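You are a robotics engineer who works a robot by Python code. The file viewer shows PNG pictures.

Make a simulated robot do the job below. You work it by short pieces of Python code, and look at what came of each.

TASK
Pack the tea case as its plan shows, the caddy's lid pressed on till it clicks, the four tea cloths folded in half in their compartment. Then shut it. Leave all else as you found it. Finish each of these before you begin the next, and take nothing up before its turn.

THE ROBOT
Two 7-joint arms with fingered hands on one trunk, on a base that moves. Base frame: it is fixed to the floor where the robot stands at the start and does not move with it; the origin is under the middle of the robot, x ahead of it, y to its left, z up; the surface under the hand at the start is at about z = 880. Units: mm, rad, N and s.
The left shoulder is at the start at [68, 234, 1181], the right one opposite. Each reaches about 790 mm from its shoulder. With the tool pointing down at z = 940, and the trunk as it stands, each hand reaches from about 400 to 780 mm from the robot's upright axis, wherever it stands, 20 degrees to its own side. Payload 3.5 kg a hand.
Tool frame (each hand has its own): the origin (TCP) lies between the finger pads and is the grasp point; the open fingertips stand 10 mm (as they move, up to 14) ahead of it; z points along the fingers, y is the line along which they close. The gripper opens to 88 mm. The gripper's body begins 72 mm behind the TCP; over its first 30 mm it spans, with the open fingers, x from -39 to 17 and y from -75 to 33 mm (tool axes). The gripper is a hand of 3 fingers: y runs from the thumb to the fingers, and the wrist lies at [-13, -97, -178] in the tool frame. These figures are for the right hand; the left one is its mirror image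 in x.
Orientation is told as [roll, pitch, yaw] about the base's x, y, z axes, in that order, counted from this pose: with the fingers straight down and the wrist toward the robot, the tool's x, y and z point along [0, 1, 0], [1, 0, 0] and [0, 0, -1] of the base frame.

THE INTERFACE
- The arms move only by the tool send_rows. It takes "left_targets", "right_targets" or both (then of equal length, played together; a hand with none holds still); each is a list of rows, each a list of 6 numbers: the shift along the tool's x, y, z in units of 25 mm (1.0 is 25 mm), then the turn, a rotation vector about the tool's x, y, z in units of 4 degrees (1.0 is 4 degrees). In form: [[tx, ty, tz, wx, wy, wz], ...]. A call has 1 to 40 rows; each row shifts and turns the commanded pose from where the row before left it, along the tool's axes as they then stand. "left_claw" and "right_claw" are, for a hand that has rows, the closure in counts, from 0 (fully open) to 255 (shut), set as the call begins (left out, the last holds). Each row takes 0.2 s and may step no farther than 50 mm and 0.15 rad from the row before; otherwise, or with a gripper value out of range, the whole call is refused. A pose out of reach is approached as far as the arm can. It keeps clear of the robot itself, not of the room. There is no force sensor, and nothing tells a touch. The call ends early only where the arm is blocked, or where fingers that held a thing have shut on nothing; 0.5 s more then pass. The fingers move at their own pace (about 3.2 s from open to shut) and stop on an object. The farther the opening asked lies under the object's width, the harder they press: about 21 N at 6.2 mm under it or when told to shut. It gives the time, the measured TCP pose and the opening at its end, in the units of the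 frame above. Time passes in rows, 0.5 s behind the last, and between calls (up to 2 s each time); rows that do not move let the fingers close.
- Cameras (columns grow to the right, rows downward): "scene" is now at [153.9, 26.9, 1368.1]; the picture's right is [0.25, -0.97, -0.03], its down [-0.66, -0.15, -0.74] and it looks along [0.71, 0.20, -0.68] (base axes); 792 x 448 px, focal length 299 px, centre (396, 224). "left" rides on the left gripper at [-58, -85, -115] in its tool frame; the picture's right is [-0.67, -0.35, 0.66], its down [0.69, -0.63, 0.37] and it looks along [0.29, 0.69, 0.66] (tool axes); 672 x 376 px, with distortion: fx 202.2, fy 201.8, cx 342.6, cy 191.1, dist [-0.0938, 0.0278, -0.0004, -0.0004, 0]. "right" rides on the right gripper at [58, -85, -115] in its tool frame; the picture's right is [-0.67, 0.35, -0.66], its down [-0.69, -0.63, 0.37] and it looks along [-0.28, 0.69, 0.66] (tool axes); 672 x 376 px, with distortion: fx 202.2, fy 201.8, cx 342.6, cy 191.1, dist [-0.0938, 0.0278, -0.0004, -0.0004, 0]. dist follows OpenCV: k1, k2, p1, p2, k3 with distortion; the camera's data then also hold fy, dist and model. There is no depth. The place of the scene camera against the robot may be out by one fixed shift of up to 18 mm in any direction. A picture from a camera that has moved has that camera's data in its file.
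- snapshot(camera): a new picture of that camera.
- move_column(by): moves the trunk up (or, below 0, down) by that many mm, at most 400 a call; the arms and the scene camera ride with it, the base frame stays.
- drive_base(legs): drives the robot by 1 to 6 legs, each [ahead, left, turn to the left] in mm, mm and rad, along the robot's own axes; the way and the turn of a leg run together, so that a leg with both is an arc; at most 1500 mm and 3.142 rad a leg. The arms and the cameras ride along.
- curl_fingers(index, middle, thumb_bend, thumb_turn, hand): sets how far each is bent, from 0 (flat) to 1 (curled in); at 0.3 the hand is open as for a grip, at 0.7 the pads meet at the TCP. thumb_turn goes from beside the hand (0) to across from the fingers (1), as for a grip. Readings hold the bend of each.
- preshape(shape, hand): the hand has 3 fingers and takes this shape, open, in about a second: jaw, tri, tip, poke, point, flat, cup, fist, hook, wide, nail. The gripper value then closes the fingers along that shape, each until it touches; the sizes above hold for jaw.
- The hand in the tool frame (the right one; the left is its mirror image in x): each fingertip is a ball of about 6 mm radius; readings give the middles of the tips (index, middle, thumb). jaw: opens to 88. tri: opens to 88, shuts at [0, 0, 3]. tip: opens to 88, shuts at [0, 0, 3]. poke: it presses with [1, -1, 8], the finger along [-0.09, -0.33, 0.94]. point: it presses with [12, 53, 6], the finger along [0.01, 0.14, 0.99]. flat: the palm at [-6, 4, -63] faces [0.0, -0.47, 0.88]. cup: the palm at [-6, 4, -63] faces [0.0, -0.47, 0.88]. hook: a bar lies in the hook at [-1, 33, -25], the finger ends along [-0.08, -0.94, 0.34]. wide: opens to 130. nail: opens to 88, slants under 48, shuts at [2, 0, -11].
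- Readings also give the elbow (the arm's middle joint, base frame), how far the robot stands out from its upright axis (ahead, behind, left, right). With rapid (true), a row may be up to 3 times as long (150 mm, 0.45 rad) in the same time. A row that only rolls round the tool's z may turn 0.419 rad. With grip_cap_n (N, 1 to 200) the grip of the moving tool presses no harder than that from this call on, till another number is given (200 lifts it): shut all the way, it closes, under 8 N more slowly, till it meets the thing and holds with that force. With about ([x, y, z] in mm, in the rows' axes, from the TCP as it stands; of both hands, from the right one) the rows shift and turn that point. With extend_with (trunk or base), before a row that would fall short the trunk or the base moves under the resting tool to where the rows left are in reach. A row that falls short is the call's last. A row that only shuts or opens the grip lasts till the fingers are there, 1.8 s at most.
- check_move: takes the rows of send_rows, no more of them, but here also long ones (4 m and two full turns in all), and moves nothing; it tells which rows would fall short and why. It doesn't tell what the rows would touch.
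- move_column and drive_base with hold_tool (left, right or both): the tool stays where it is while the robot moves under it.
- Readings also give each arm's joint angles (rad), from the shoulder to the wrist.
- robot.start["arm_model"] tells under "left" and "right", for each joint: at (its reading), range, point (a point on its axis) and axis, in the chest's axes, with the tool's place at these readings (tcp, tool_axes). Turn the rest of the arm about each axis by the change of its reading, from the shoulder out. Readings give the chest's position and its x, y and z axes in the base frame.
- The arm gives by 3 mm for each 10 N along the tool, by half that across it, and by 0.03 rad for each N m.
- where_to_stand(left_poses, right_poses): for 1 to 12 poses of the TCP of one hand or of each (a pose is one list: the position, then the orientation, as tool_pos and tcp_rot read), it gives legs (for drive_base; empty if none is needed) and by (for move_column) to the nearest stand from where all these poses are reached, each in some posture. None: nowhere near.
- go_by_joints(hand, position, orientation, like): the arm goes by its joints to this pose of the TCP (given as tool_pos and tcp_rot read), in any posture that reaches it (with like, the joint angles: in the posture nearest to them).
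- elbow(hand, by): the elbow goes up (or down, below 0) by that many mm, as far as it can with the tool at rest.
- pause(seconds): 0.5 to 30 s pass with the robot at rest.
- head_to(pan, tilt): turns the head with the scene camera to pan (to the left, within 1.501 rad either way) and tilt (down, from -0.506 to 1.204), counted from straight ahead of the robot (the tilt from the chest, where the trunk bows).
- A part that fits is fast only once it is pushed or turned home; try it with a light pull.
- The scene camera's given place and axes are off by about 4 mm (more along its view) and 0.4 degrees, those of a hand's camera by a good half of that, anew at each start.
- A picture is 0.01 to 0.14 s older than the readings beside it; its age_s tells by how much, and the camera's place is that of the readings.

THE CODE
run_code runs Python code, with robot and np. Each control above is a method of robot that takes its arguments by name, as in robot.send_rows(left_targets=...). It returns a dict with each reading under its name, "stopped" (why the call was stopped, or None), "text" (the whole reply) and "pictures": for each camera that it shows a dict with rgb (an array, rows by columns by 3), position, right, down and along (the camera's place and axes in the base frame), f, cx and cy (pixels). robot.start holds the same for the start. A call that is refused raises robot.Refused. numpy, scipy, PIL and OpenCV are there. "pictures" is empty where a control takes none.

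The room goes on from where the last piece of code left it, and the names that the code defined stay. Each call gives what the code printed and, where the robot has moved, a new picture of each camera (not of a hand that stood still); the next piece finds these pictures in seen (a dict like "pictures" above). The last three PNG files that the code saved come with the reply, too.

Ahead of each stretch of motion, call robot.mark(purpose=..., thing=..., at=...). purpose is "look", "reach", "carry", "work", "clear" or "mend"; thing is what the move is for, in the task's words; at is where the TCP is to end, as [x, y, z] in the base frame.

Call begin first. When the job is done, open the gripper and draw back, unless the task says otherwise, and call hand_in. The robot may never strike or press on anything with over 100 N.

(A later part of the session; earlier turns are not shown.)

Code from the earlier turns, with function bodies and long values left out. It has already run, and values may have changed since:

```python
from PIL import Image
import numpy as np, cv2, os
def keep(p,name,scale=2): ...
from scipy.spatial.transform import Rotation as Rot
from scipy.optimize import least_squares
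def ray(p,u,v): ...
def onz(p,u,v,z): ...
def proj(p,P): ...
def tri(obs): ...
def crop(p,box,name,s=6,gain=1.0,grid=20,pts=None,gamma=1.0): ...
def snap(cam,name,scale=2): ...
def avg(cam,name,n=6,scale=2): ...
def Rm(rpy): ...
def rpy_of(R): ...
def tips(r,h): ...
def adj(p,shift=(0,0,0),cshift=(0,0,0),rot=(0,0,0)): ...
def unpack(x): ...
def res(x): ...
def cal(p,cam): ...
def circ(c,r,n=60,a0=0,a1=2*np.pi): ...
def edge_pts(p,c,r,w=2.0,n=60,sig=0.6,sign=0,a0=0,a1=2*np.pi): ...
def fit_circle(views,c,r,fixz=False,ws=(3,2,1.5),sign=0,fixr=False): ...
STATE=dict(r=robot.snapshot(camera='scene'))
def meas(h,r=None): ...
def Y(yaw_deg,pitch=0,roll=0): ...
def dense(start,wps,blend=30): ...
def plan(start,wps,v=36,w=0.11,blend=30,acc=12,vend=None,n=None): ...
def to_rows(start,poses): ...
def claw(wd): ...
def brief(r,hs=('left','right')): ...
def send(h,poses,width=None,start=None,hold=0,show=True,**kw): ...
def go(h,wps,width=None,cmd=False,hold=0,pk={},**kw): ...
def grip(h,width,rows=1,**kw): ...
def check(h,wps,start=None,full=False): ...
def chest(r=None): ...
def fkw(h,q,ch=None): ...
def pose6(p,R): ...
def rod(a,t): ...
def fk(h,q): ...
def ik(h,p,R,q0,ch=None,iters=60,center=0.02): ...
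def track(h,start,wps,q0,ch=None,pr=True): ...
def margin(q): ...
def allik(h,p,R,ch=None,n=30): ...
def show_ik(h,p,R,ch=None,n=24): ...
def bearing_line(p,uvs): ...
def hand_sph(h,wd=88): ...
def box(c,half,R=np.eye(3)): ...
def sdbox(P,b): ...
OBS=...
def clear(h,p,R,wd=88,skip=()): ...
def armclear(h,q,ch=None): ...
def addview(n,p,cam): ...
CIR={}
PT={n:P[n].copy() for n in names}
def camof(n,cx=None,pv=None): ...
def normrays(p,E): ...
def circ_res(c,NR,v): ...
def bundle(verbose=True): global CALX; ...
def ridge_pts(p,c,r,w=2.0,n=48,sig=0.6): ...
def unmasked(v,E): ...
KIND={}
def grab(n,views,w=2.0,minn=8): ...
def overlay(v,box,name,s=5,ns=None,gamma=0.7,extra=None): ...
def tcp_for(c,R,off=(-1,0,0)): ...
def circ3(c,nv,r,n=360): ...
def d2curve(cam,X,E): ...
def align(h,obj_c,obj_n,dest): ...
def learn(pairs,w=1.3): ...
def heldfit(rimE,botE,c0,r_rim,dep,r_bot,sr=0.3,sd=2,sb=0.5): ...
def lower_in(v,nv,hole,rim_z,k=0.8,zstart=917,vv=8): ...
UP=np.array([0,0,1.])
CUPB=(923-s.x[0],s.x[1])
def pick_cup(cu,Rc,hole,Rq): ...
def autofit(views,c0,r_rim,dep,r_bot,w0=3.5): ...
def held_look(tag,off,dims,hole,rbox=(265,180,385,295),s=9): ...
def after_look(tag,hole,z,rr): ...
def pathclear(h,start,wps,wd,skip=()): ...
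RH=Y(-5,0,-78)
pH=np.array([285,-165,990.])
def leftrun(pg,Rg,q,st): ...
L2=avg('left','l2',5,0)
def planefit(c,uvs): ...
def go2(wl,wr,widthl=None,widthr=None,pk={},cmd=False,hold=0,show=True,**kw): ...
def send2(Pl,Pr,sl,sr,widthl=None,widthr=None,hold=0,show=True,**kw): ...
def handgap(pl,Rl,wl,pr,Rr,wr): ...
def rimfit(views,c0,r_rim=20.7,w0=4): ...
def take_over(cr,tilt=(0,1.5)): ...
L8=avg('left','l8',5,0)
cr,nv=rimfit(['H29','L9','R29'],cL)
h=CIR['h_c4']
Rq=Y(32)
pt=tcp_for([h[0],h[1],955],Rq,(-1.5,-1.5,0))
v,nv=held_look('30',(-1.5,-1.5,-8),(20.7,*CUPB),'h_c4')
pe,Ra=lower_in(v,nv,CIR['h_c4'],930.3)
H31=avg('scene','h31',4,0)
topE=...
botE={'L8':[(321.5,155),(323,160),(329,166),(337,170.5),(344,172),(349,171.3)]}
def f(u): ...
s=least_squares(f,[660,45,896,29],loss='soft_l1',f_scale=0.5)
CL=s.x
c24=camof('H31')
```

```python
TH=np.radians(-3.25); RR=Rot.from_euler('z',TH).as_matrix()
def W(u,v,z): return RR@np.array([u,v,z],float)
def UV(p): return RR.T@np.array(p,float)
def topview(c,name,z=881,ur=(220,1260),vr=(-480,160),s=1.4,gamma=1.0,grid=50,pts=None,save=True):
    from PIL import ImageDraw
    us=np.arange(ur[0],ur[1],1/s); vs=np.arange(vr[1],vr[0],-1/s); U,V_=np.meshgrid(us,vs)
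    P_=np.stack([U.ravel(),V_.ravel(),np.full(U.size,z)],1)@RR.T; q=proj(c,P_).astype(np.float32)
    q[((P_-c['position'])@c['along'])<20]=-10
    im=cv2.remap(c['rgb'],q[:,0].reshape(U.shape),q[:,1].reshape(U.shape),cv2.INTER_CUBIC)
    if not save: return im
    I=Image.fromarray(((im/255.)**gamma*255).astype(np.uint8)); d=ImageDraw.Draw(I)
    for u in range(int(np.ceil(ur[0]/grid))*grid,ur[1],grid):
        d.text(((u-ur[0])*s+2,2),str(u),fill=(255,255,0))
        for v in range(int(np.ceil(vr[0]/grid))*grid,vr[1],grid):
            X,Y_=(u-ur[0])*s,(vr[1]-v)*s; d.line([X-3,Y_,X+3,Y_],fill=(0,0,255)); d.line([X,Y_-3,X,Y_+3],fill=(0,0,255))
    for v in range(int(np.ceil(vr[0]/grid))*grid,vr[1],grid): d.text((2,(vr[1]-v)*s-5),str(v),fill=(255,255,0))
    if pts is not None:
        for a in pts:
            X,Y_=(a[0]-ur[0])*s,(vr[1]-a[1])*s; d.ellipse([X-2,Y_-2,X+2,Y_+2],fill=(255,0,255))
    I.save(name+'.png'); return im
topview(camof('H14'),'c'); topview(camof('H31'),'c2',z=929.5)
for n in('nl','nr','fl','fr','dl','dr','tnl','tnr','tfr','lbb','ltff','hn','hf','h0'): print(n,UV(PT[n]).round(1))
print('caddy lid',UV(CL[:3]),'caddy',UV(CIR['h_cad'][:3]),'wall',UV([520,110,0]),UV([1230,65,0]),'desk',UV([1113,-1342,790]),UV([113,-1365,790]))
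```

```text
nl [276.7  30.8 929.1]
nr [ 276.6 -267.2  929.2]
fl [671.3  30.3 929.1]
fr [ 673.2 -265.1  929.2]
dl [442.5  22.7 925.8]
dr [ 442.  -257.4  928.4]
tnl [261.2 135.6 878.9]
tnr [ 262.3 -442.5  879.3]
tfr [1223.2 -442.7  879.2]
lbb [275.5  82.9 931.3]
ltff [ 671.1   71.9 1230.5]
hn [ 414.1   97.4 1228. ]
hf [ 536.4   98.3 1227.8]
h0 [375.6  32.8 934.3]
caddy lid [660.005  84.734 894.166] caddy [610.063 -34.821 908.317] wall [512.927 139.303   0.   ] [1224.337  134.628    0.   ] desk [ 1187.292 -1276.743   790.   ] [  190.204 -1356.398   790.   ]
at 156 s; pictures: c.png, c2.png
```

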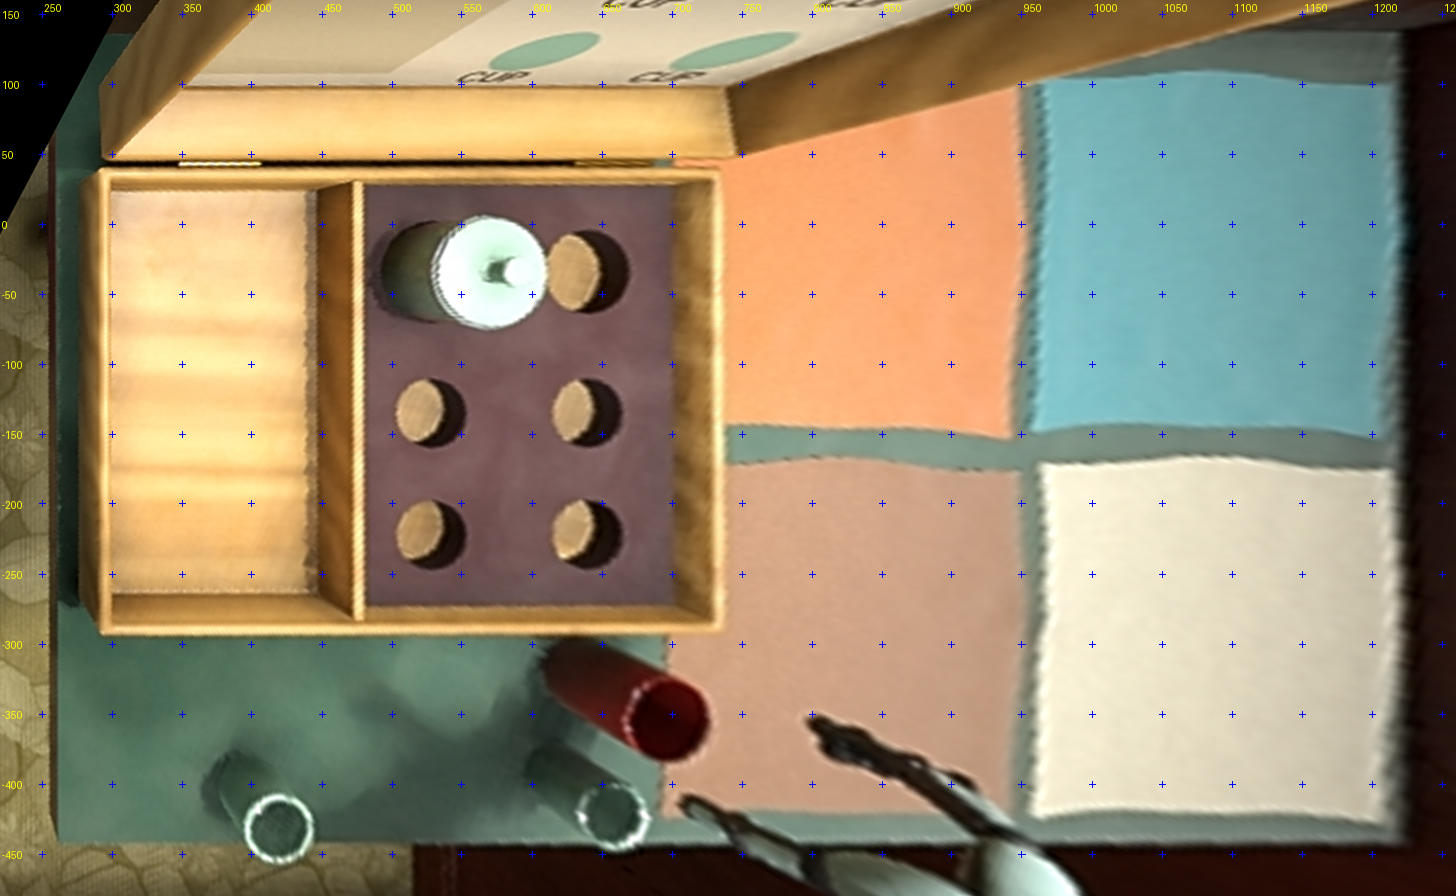

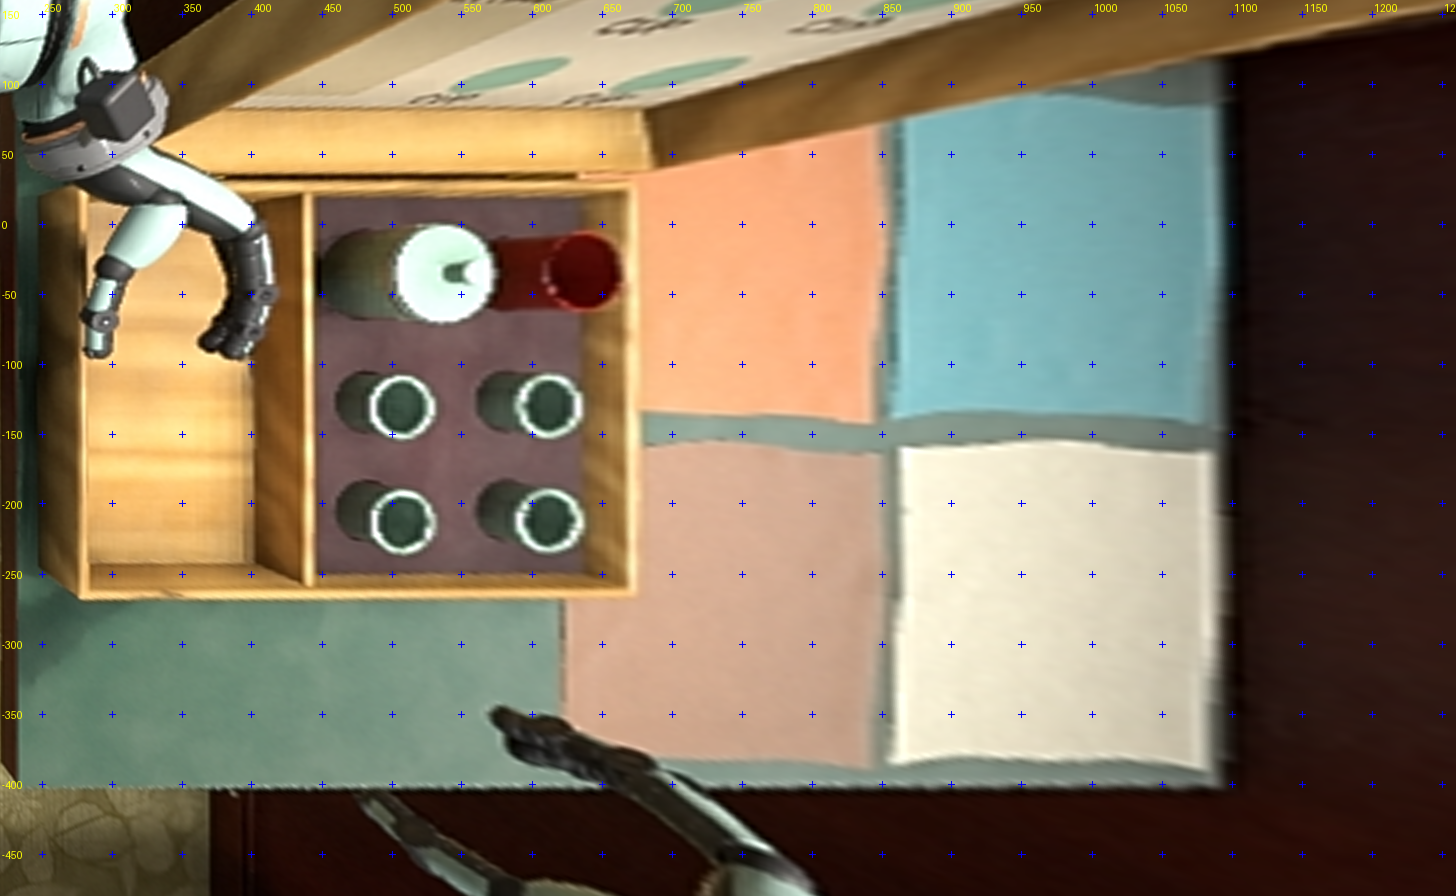

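```python
RLd=RR@Rot.from_euler('x',-np.radians(7.1)).as_matrix()
OBS.update(table=box(W(742.5,-153,859.5),[481,289.5,20],RR),
 lid=box(W(275.5,33.5,933)+RLd@[198,24.8,150.3],[198,24.8,150.3],RLd),
 handle=box(W(475,98,1250),[68,8,24],RR),
 case=box(W(474.3,-118,904.5),[197.7,148.5,24.8],RR),
 wall=box(W(1513,1137,1000),[1000,1000,1000],RR),
 back=box(W(1424,-500,1000),[200,2000,1000],RR),
 pot=box(W(505,-36.5,930),[34,34,44],RR))
def YR(yaw,pitch=0,roll=0): return RR@Y(yaw,pitch,roll)
res_=[]
for phi in range(70,141,10):
  for tl in(20,30,35,40,45,50):
    for pit in(-4,0,4):
      for off in(0,4,7):
        R=YR(phi,pit,tl); out=R[:,0]*-1; out=np.r_[out[:2],0]/np.linalg.norm(out[:2])
        p=tcp_for(np.r_[CL[:2],890]+out*off,R,(-1.5,0,3)); cl=clear('right',p,R,66); t=cl.pop('table')
        res_.append((min(cl.values()),t,phi,tl,pit,off,{k:cl[k] for k in('lid','case','wall')}))
for off in(0,4,7):
  for tl in(30,35,40,45,50):
    a=max([x_ for x_ in res_ if x_[5]==off and x_[3]==tl],key=lambda a:a[0]); print(a)
R=YR(90,0,40); print(R.round(2))
```

```text
(2.0, 2.9, 100, 30, -4, 0, {'lid': 2.0, 'case': 8.6, 'wall': 3.1})
(2.9, 2.6, 100, 35, -4, 0, {'lid': 5.1, 'case': 9.0, 'wall': 2.9})
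(4.3, 2.1, 90, 40, -4, 0, {'lid': 4.3, 'case': 6.8, 'wall': 4.5})
(4.4, 1.6, 90, 45, -4, 0, {'lid': 7.6, 'case': 6.9, 'wall': 4.4})
(5.3, -1.5, 80, 50, 0, 0, {'lid': 5.3, 'case': 6.3, 'wall': 5.7})
(2.2, 2.9, 100, 30, -4, 4, {'lid': 5.1, 'case': 9.8, 'wall': 2.2})
(3.9, 2.6, 90, 35, -4, 4, {'lid': 3.9, 'case': 7.0, 'wall': 4.4})
(4.3, 2.1, 90, 40, -4, 4, {'lid': 7.1, 'case': 7.2, 'wall': 4.3})
(5.0, 1.6, 80, 45, -4, 4, {'lid': 6.3, 'case': 5.0, 'wall': 7.0})
(5.9, -4.3, 80, 50, 4, 4, {'lid': 6.3, 'case': 6.4, 'wall': 5.9})
(3.0, 2.9, 90, 30, -4, 7, {'lid': 3.0, 'case': 7.1, 'wall': 4.4})
(4.3, 2.6, 90, 35, -4, 7, {'lid': 6.2, 'case': 7.5, 'wall': 4.3})
(4.8, 2.1, 80, 40, -4, 7, {'lid': 5.0, 'case': 4.8, 'wall': 7.2})
(5.3, -1.1, 80, 45, 0, 7, {'lid': 6.6, 'case': 5.3, 'wall': 6.7})
(5.7, -4.3, 80, 50, 4, 7, {'lid': 8.6, 'case': 5.7, 'wall': 6.7})
[[-0.76  0.06 -0.64]
 [ 0.04  1.    0.04]
 [ 0.64  0.   -0.77]]
at 156 s; pictures: none, as the robot has not moved
```

```python
c=camof('R29'); print(c['position'])
for uv in[(195,30),(188,45),(183,70),(178,100),(175,130),(170,170),(186,185)]:
    o,d=ray(c,*uv); print(uv,[ (o+d*(yy-o[1])/d[1]-[-173,-47,0]).round().tolist() for yy in(-47,50,100)])
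crop(c,(0,0,260,300),'c',s=4,gamma=0.6)
c=camof('R3'); print(c['position'])
for uv in[(297,10),(285,35),(270,60),(250,95),(232,125),(215,165)]:
    o,d=ray(c,*uv); print(uv,[ (o+d*(yy-o[1])/d[1]).round().tolist() for yy in(0,50,100)])
```

```text
[ 222.755 -243.983 1169.177]
(195, 30) [[254.0, -0.0, 1005.0], [184.0, 97.0, 924.0], [148.0, 147.0, 882.0]]
(188, 45) [[250.0, 0.0, 983.0], [178.0, 97.0, 891.0], [140.0, 147.0, 843.0]]
(183, 70) [[248.0, 0.0, 946.0], [176.0, 97.0, 836.0], [139.0, 147.0, 780.0]]
(178, 100) [[248.0, 0.0, 892.0], [175.0, 97.0, 755.0], [138.0, 147.0, 685.0]]
(175, 130) [[250.0, 0.0, 822.0], [179.0, 97.0, 650.0], [142.0, 147.0, 562.0]]
(170, 170) [[252.0, 0.0, 674.0], [181.0, 97.0, 431.0], [145.0, 147.0, 305.0]]
(186, 185) [[292.0, 0.0, 657.0], [241.0, 97.0, 405.0], [215.0, 147.0, 276.0]]
[ 211.727 -429.497 1040.486]
(297, 10) [[183.0, 0.0, 887.0], [180.0, 50.0, 869.0], [177.0, 100.0, 852.0]]
(285, 35) [[186.0, 0.0, 839.0], [183.0, 50.0, 816.0], [180.0, 100.0, 792.0]]
(270, 60) [[185.0, 0.0, 777.0], [181.0, 50.0, 746.0], [178.0, 100.0, 716.0]]
(250, 95) [[183.0, 0.0, 667.0], [179.0, 50.0, 624.0], [176.0, 100.0, 581.0]]
(232, 125) [[177.0, 0.0, 537.0], [173.0, 50.0, 479.0], [169.0, 100.0, 420.0]]
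(215, 165) [[183.0, 0.0, 292.0], [180.0, 50.0, 205.0], [176.0, 100.0, 118.0]]
at 156 s; pictures: c.png
```

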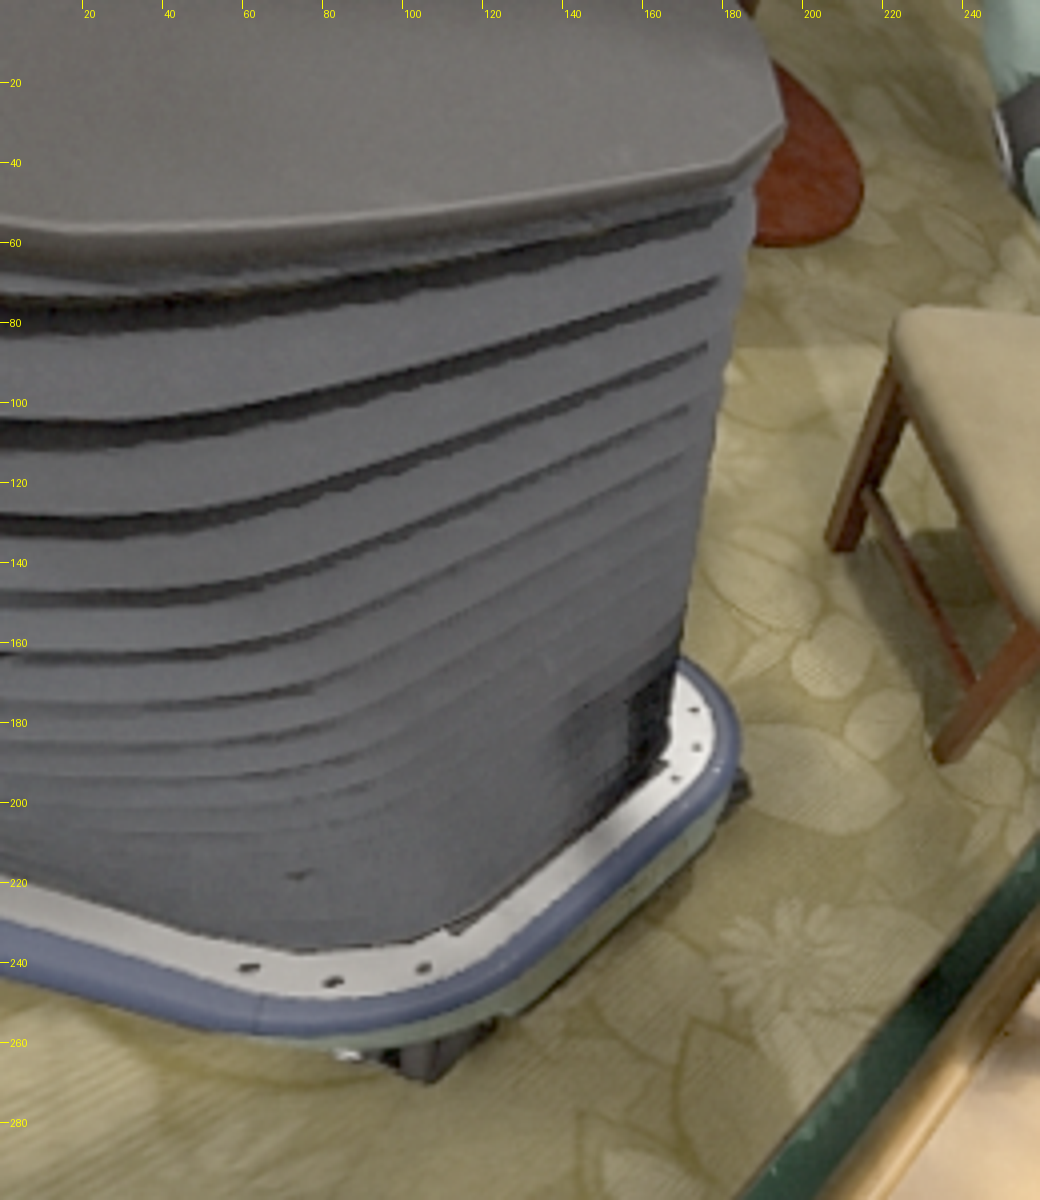

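```python
def basepose(r=None):
    r=r or STATE['r']; return np.array(r['robot x, y, heading'],float)
def Bf(p):  # robot frame -> world
    b=basepose(); return Rot.from_euler('z',b[2]).as_matrix()@np.array(p,float)+[b[0],b[1],0]
def YB(yaw,pitch=0,roll=0): return Rot.from_euler('z',basepose()[2]).as_matrix()@Y(yaw,pitch,roll)
robot.mark(purpose='reach',thing="caddy's lid",at=[668,47,890])
r=robot.drive_base(legs=[[0,-660,0]]); STATE['r']=r; brief(r); print(r['stands out'])
wl=[(Bf([440,90,1100]),YB(-5,0,-35),60),(Bf([430,210,1180]),YB(-10))]
check('left',wl); print(pathclear('left',meas('left'),wl,60))
r=go('left',wl); print(r['stands out'])
H32=avg('scene','h32',3,0); addview('H32',H32,'scene')
```

```text
t 160.3 stopped None
 left pos [262.8, -751.3, 1009.6] rot [-74.9, -0.4, -2.6] w 59.6 elbow [16.0, -367.0, 914.1] q [0.5, 0.44, -0.56, 2.14, 0.85, -0.88, 1.68]
 right pos [330.3, -946.6, 1079.4] rot [0.1, -0.1, 25.0] w 57.1 elbow [58.0, -1195.0, 1165.0] q [1.07, 1.3, -0.56, 1.99, 1.83, -1.57, 0.94]
 chest [-165.1, -707.7, 1168.1] base [-173.1, -707.2, 0.005]
[560.0, 250.0, 410.0, 560.0]
every row is in reach
left fingertips at the last pose, as now bent (base frame): [[291.0, -505.0, 1176.0], [293.0, -491.0, 1176.0], [220.0, -488.0, 1176.0]]
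{'table': 169.6, 'lid': 502.3, 'handle': 542.6, 'case': 276.5, 'wall': 615.8, 'back': 873.5, 'pot': 470.6}
t 163.8 stopped None
 left pos [256.2, -493.5, 1179.7] rot [-0.1, -0.2, -9.9] w 59.6 elbow [60.0, -225.0, 1234.0] q [1.42, 1.37, -0.57, 2.18, 2.15, -2.0, 1.63]
 chest [-165.0, -705.8, 1167.9] base [-173.1, -707.1, 0.005]
[560.0, 250.0, 550.0, 560.0]
at 164 s; pictures: scene, right, left
```

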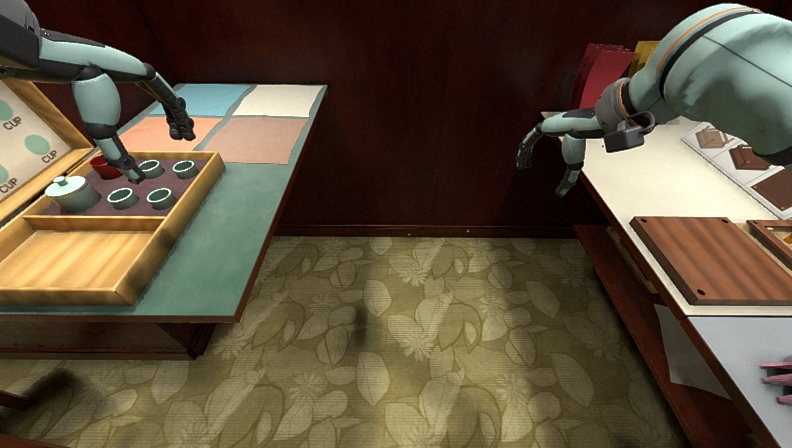

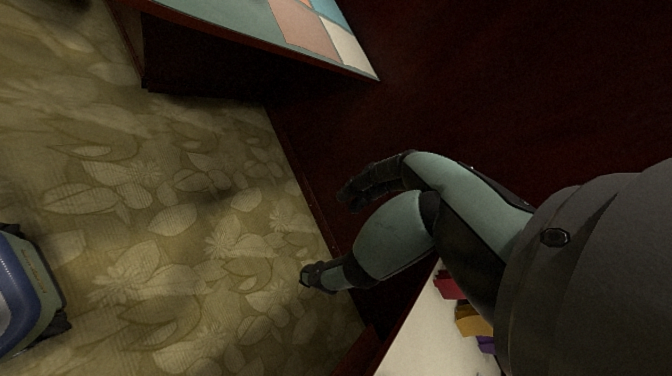

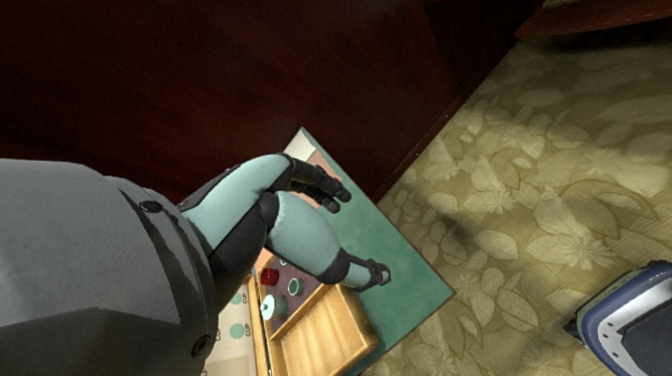

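```python
def leg_to(b,t):
    th=t[2]-b[2]; d=Rot.from_euler('z',-b[2]).as_matrix()[:2,:2]@(np.array(t[:2])-b[:2])
    if abs(th)<1e-6: return [float(d[0]),float(d[1]),0.]
    M=np.array([[np.sin(th),-(1-np.cos(th))],[1-np.cos(th),np.sin(th)]])/th; a=np.linalg.solve(M,d); return [float(a[0]),float(a[1]),float(th)]
def stand(u,v,hd): return np.r_[W(u,v,0)[:2],np.radians(hd)+TH]
b=basepose(); S1=stand(600,-700,115); m=np.r_[400,-805,S1[2]]
legs=[leg_to(b,m)]; print(legs)
r=robot.drive_base(legs=legs); STATE['r']=r; brief(r)
b=basepose(); print('error',b-m)
assert np.linalg.norm(b[:2]-m[:2])<40
S1=stand(600,-680,115); l=leg_to(b,np.r_[S1[:2],b[2]])
r=robot.drive_base(legs=[l]); STATE['r']=r; brief(r); print(UV([*basepose()[:2],0]),np.degrees(basepose()[2]-TH))
r=robot.head_to(pan=-0.45,tilt=0.62); STATE['r']=r
H33=avg('scene','h33',4,2); addview('H33',H33,'scene')
```

```text
[[281.4751835742226, -623.7536357917678, 1.9454054391036633]]
t 168.9 stopped None
 left pos [45.8, -485.7, 1179.9] rot [-0.1, -0.3, 101.1] w 59.6 elbow [-135.0, -764.0, 1234.0] q [1.41, 1.37, -0.57, 2.19, 2.15, -2.0, 1.63]
 right pos [441.2, -254.8, 1080.4] rot [0.0, -0.1, 135.9] w 57.1 elbow [772.0, -419.0, 1165.0] q [1.07, 1.3, -0.56, 1.99, 1.83, -1.57, 0.94]
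 chest [394.7, -802.7, 1167.9] base [394.4, -811.3, 1.941]
error [-5.6   -6.3   -0.009]
t 171.0 stopped None
 left pos [212.6, -386.1, 1179.8] rot [0.0, -0.2, 101.2] w 59.6 elbow [30.0, -666.0, 1234.0] q [1.42, 1.37, -0.57, 2.18, 2.15, -2.0, 1.63]
 right pos [607.3, -154.8, 1079.2] rot [0.2, -0.1, 136.0] w 57.1 elbow [937.0, -320.0, 1165.0] q [1.07, 1.3, -0.56, 1.99, 1.83, -1.57, 0.94]
 chest [561.8, -702.8, 1167.9] base [562.2, -712.3, 1.937]
[ 601.678 -679.282    0.   ] 114.23192491684047
at 172 s; pictures: scene, right, left, h33.png
```

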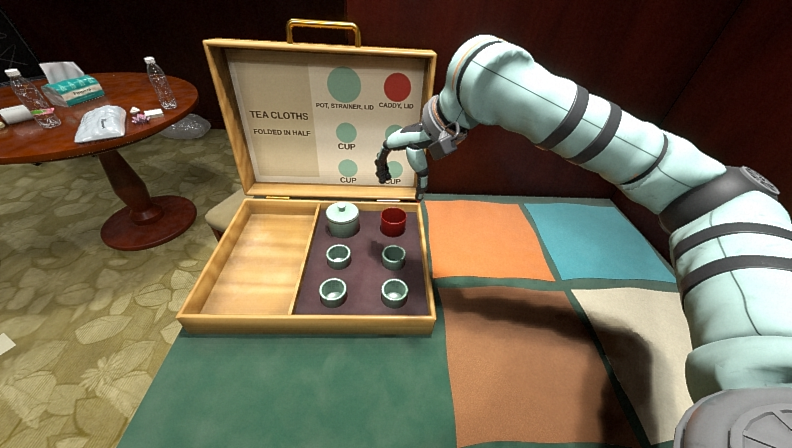

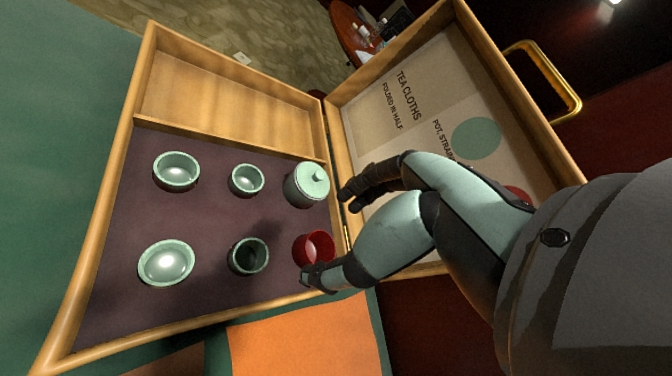

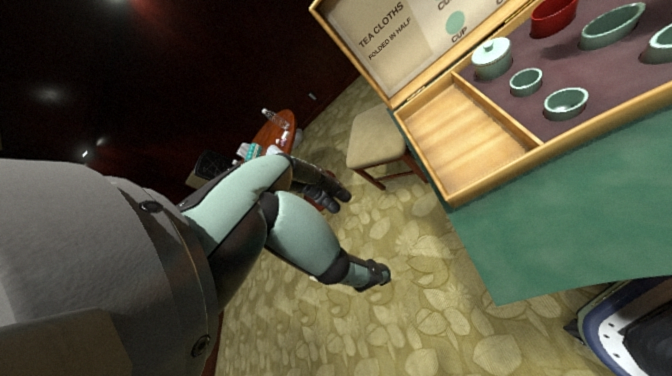

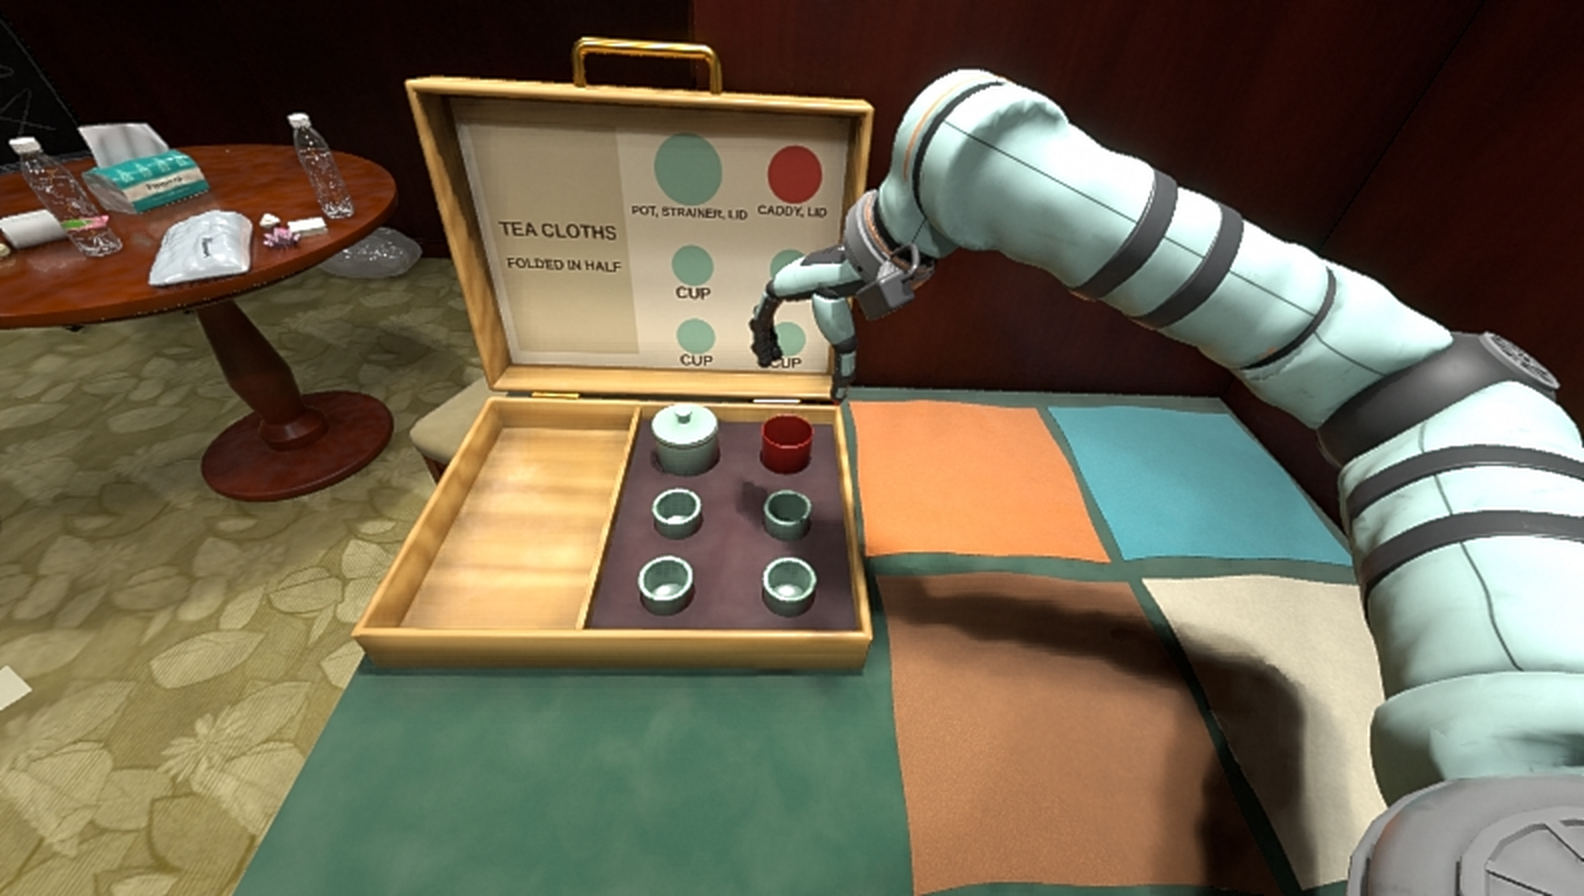

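```python
R33=avg('right','r33',3,0); addview('R33',R33,'right')
for n in('c1','c2','c3','c4'): CIR['in_'+n]=np.r_[CIR['h_'+n][:2],930,20.7]; KIND['in_'+n]='r'
ex=np.array([PT[n] for n in('nl','nr','fr','fl','h0','h1','ltff','hn','hf','dl','dr','pink')])
overlay('H33',(170,0,480,350),'c',4,ns=['in_c1','in_c2','in_c3','in_c4','cadin','strin'],extra=ex)
overlay('R33',(100,100,400,330),'c2',4,ns=['in_c1','in_c2','in_c3','in_c4','cadin','strin'],extra=ex)
Rl=YR(95,-3,35); pl_=tcp_for(np.r_[CL[:2],889.7]+W(2,0,0),Rl,(-1.5,0,3))
print(UV(pl_),clear('right',pl_,Rl,66))
wr=[(W(740,-20,1010),YR(105,0,25),40),(pl_+W(55,-4,32),Rl)]
check('right',wr+[(pl_,Rl)]); print(pathclear('right',meas('right'),wr,66))
o=track('right',meas('right'),wr+[(pl_,Rl)],STATE['r']['right_joint angles']); print([armclear('right',a[2]) for a in o])
```

```text
[662.51   84.603 893.013] {'table': 1.6, 'lid': 4.3, 'handle': 249.2, 'case': 8.1, 'wall': 3.4, 'back': 395.1, 'pot': 128.2}
every row is in reach
right fingertips at the last pose, as now bent (base frame): [[659.0, 81.0, 896.0], [672.0, 83.0, 887.0], [667.0, 12.0, 890.0]]
{'table': 33.6, 'lid': 35.2, 'handle': 194.3, 'case': 42.6, 'wall': 7.4, 'back': 331.9, 'pot': 106.4}
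[ 738.  -62. 1010.] err 0.0 margin 0.57 [ 0.58  1.42 -0.33  1.66  1.8  -1.09  0.9 ] elbow [ 997. -379. 1135.]
[721.  40. 925.] err 0.0 margin 0.96 [ 0.73  1.03 -0.38  1.14  1.64 -0.89  0.66] elbow [ 921. -335. 1057.]
[666.  47. 893.] err 0.0 margin 1.03 [ 0.8   0.9  -0.45  1.06  1.5  -0.81  0.71] elbow [ 883. -322. 1040.]
[{'table': 197, 'lid': 192, 'handle': 318, 'case': 253, 'wall': 186, 'back': 149, 'pot': 323}, {'table': 117, 'lid': 136, 'handle': 313, 'case': 169, 'wall': 108, 'back': 228, 'pot': 269}, {'table': 94, 'lid': 82, 'handle': 286, 'case': 106, 'wall': 104, 'back': 266, 'pot': 208}]
at 172 s; pictures: scene, c.png, c2.png
```

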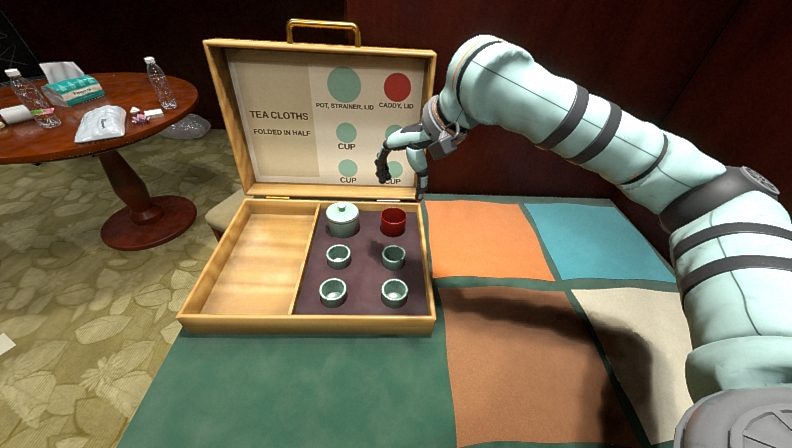

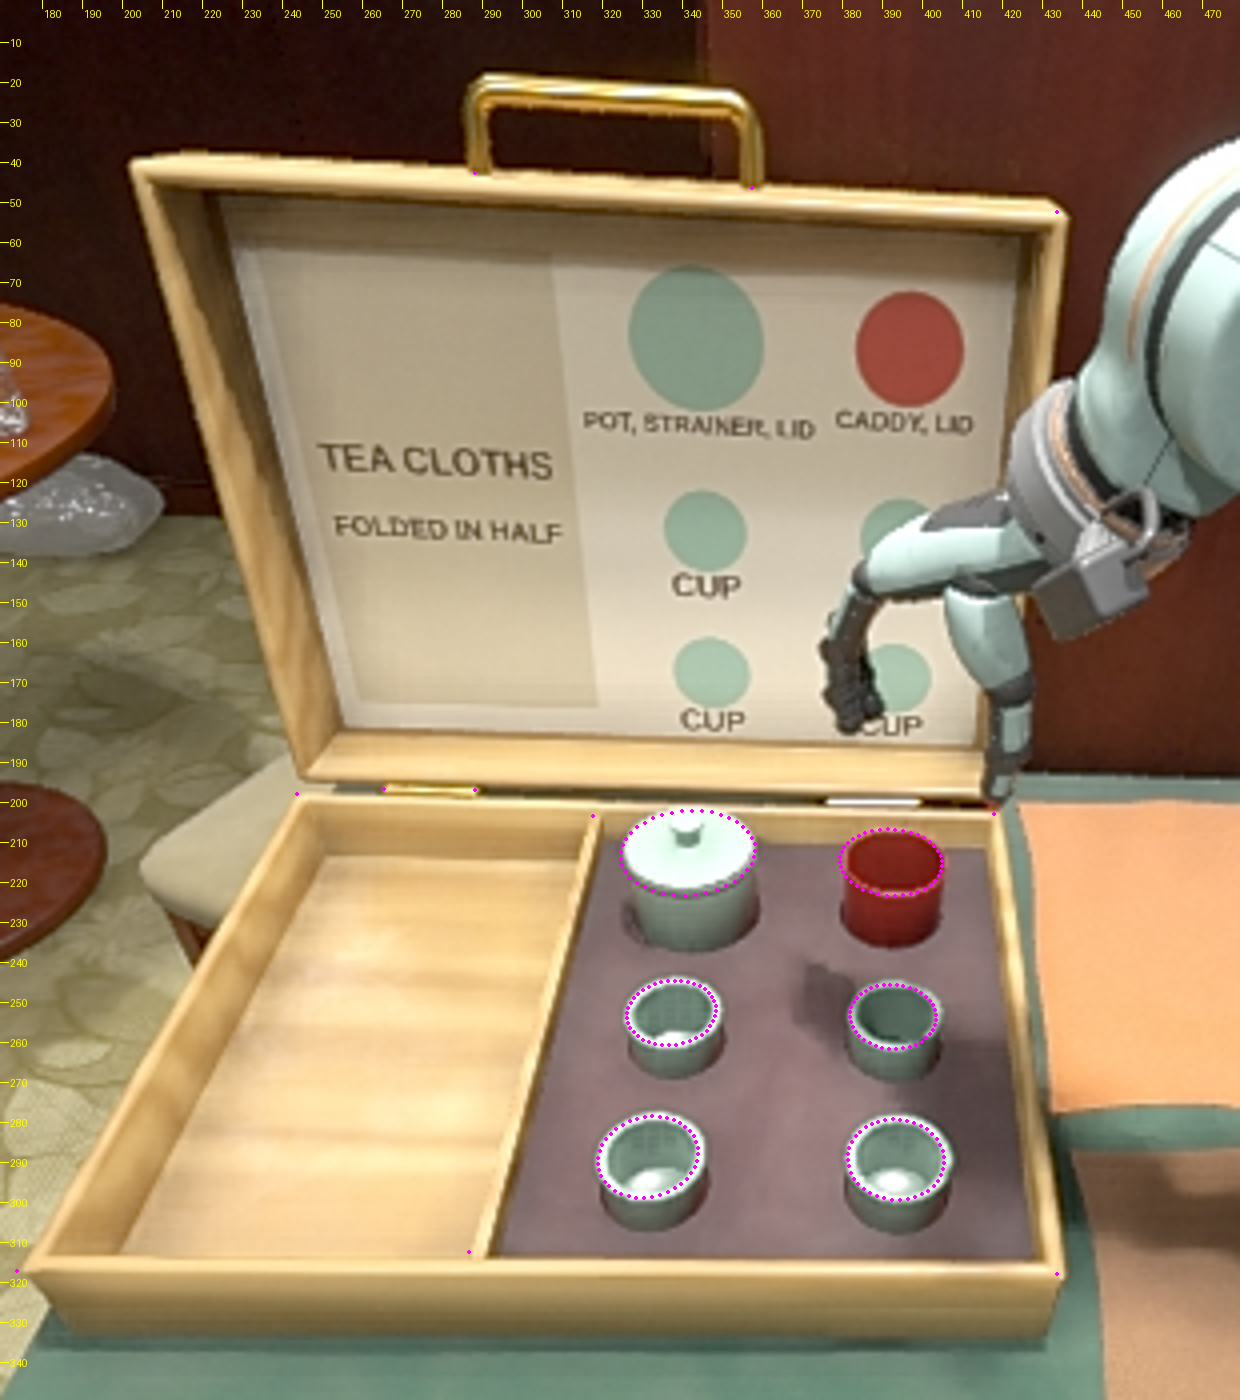

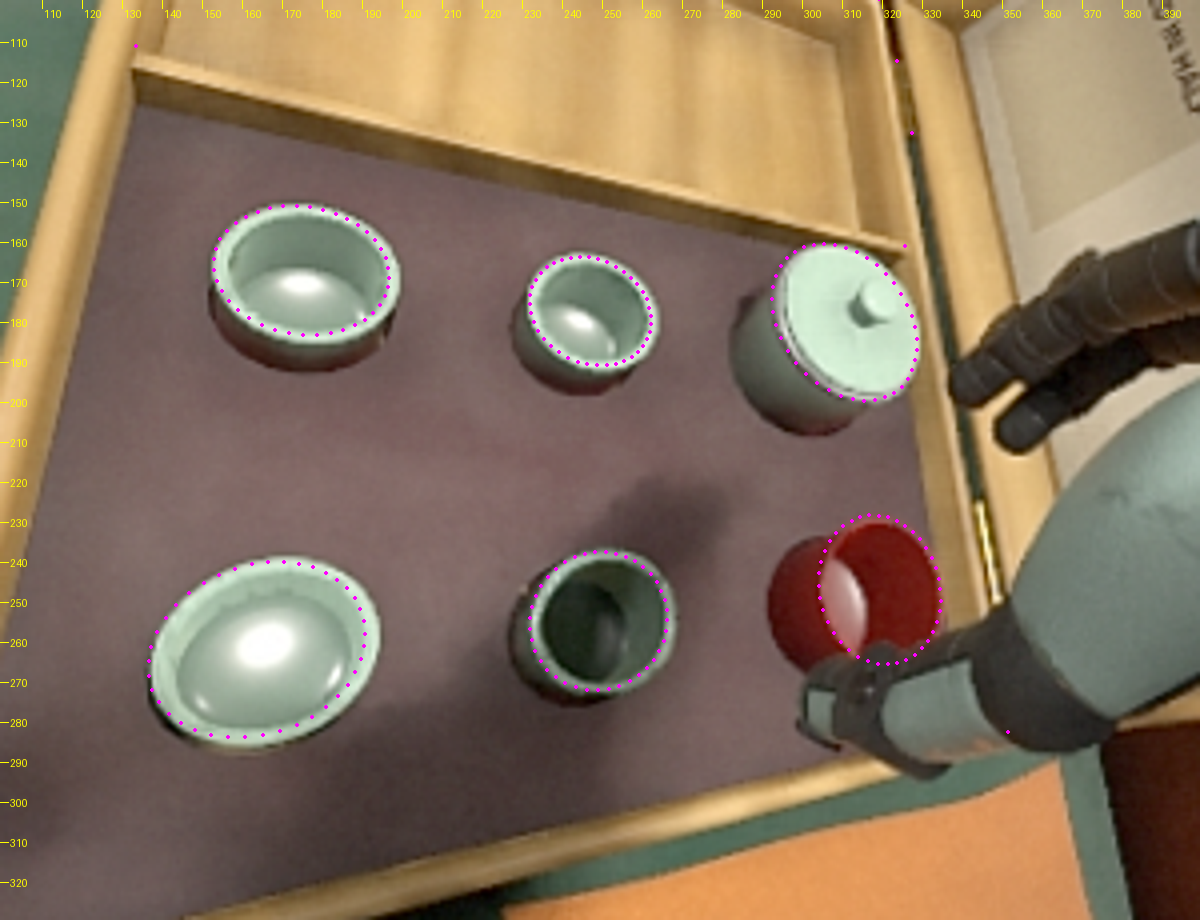

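```python
wr=[(W(745,-20,1010),YR(105,0,25),40),(pl_+W(70,-10,40),Rl)]
pc=pathclear('right',meas('right'),wr,66); assert min(pc.values())>8,pc
r=go('right',wr,width=67)
R34=avg('right','r34',6,0); addview('R34',R34,'right'); H34=avg('scene','h34',4,0); addview('H34',H34,'scene')
CIR['clid']=CL.copy()
ex=np.vstack([circ([CL[0],CL[1],880],CL[3],40),[W(u,137,879.5) for u in range(560,800,10)],[W(671.5,v_,933-(v_-33.5)*0.125) for v_ in range(33,84,5)],[W(672,v_,929.3) for v_ in range(-100,31,10)]])
overlay('R34',(210,110,400,300),'c',7,ns=['clid','cadin'],extra=ex,gamma=0.55)
```

```text
t 175.3 stopped None
 right pos [736.2, 33.2, 932.5] rot [34.8, -3.1, 92.0] w 66.4 elbow [938.0, -345.0, 1067.0] q [0.7, 1.1, -0.38, 1.19, 1.69, -0.88, 0.66]
 chest [560.5, -703.6, 1167.9] base [562.1, -712.4, 1.937]
at 175 s; pictures: scene, right, c.png
```

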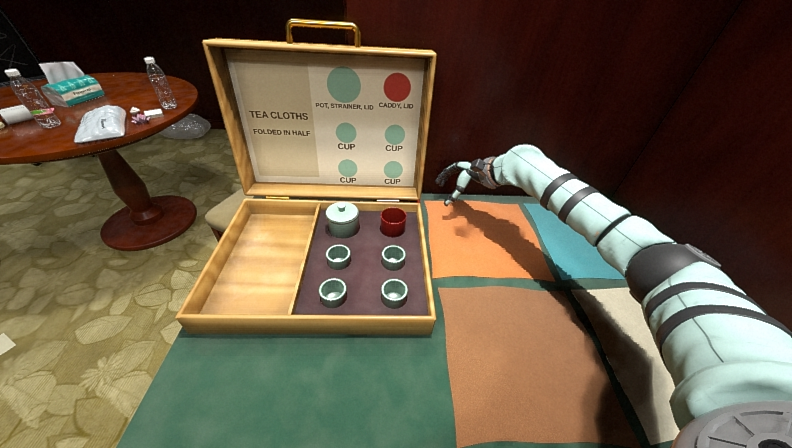

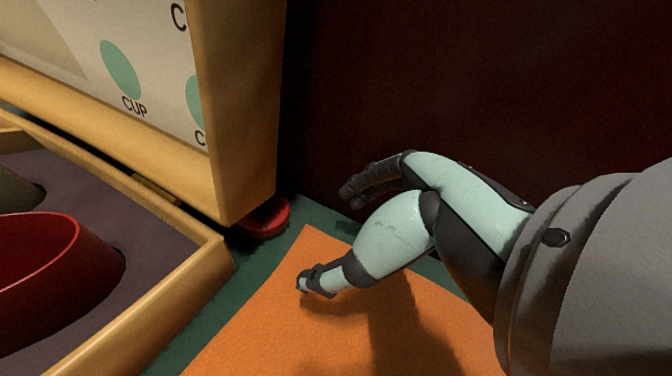

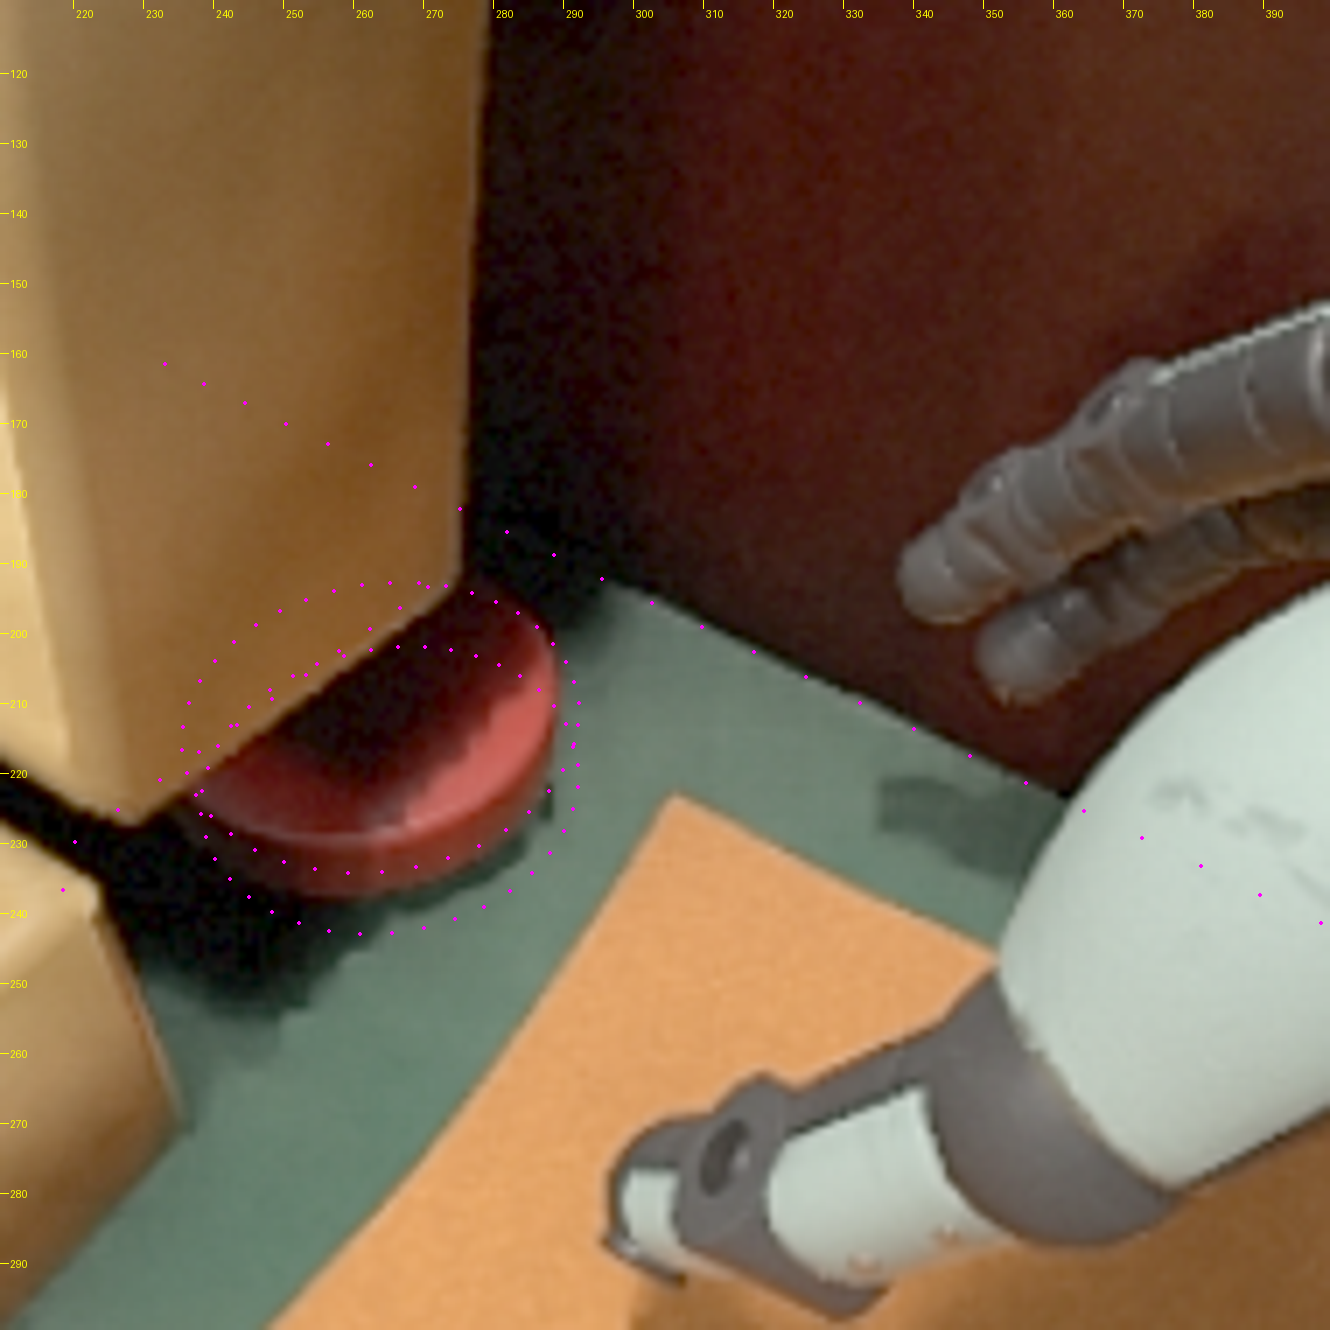

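```python
topE['R34']=[(236.6,223),(242.4,228),(255.2,230.2),(269.5,227.8),(280.9,220.9),(287.8,211.6),(288.4,203.8),(284.5,197.4)]
botE['R34']=[(243.8,234.5),(256.6,238),(270.9,235.9),(282.4,228.8),(287.8,220.2)]
wt=dict(R34=2,L8=0.7,L4=0.5,L2=0.5,R20=0.5)
def f(u):
    o=[wt[k]*d2curve(camof(k),circ3(u[:3],UP,u[3]),E) for k,E in topE.items()]+[wt[k]*d2curve(camof(k),circ3(np.r_[u[:2],880],UP,u[4]),E) for k,E in botE.items()]
    return np.concatenate(o)
s=least_squares(f,[660,47,894,27,27],loss='soft_l1',f_scale=0.5); print(s.x,UV(s.x[:3]),s.fun.round(1)); CL=s.x[:4].copy(); CIR['clid']=CL.copy()
c=camof('R34'); print('case lid corner',UV(onz(c,228,227.5,933)),UV(onz(c,275.5,192.5,927)),'case corner',UV(onz(c,223.5,237,929.3)),UV(onz(c,235.7,269,879.5)))
crop(c,(222,180,302,250),'c',s=16,grid=10,gamma=0.5)
res_=[]
for phi in range(80,121,5):
  for tl in(30,33,36,40):
    for pit in(-4,-2,0):
      for off in(0,2,4,6):
        R=YR(phi,pit,tl); out=R[:,0]*-1; out=np.r_[out[:2],0]/np.linalg.norm(out[:2])
        p=tcp_for(np.r_[CL[:2],889]+out*off,R,(-1.5,0,3)); cl=clear('right',p,R,64); t=cl.pop('table')
        res_.append((min(cl.values()),t,phi,tl,pit,off,{k:cl[k] for k in('lid','case','wall')}))
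for off in(0,2,4,6):
  for tl in(30,33,36,40):
    print(max([x_ for x_ in res_ if x_[5]==off and x_[3]==tl],key=lambda a:a[0]))
```

```text
[658.627  48.268 895.794  26.449  24.877] [654.831  85.529 895.794] [ 0.1 -0.4 -0.2  0.1  0.5  0.4 -0.   0.3  0.2  0.2 -0.1  0.   0.2  0.4  0.3  0.1 -0.5 -0.2  0.  -0.1  0.   0.3  0.3  0.1 -0.7 -0.6 -0.7  0.1 -1.8
 -0.4  0.3  1.2  0.2 -0.5  0.3  0.   1.   0.8  1.   1.4 -0.9 -0.2  0.8  0.7 -0.2 -1.9]
case lid corner [674.139  37.043 933.   ] [674.098  86.022 927.   ] case corner [674.887  31.519 929.3  ] [672.483  31.719 879.5  ]
(1.3, 2.0, 110, 30, -4, 0, {'lid': 2.2, 'case': 12.5, 'wall': 1.3})
(1.9, 1.8, 105, 33, -4, 0, {'lid': 2.1, 'case': 11.6, 'wall': 1.9})
(1.8, 1.5, 100, 36, -4, 0, {'lid': 1.8, 'case': 10.5, 'wall': 2.8})
(2.7, 1.0, 100, 40, -4, 0, {'lid': 4.9, 'case': 10.7, 'wall': 2.7})
(1.7, 2.0, 105, 30, -4, 2, {'lid': 1.8, 'case': 12.0, 'wall': 1.7})
(1.5, 1.8, 100, 33, -4, 2, {'lid': 1.5, 'case': 10.7, 'wall': 2.5})
(2.4, 1.5, 100, 36, -4, 2, {'lid': 3.8, 'case': 10.9, 'wall': 2.4})
(3.2, 1.0, 95, 40, -4, 2, {'lid': 4.3, 'case': 9.7, 'wall': 3.2})
(1.2, 2.0, 100, 30, -4, 4, {'lid': 1.2, 'case': 10.9, 'wall': 2.2})
(2.1, 1.8, 100, 33, -4, 4, {'lid': 3.3, 'case': 11.2, 'wall': 2.1})
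(3.0, 1.5, 95, 36, -4, 4, {'lid': 3.1, 'case': 9.8, 'wall': 3.0})
(3.6, 1.0, 90, 40, -4, 4, {'lid': 3.6, 'case': 8.6, 'wall': 4.3})
(1.8, 2.0, 100, 30, -4, 6, {'lid': 2.8, 'case': 11.4, 'wall': 1.8})
(2.8, 1.8, 95, 33, -4, 6, {'lid': 2.8, 'case': 9.9, 'wall': 2.8})
(2.7, 1.5, 95, 36, -4, 6, {'lid': 4.7, 'case': 10.1, 'wall': 2.7})
(4.2, 1.0, 90, 40, -4, 6, {'lid': 5.4, 'case': 8.7, 'wall': 4.2})
at 175 s; pictures: c.png
```

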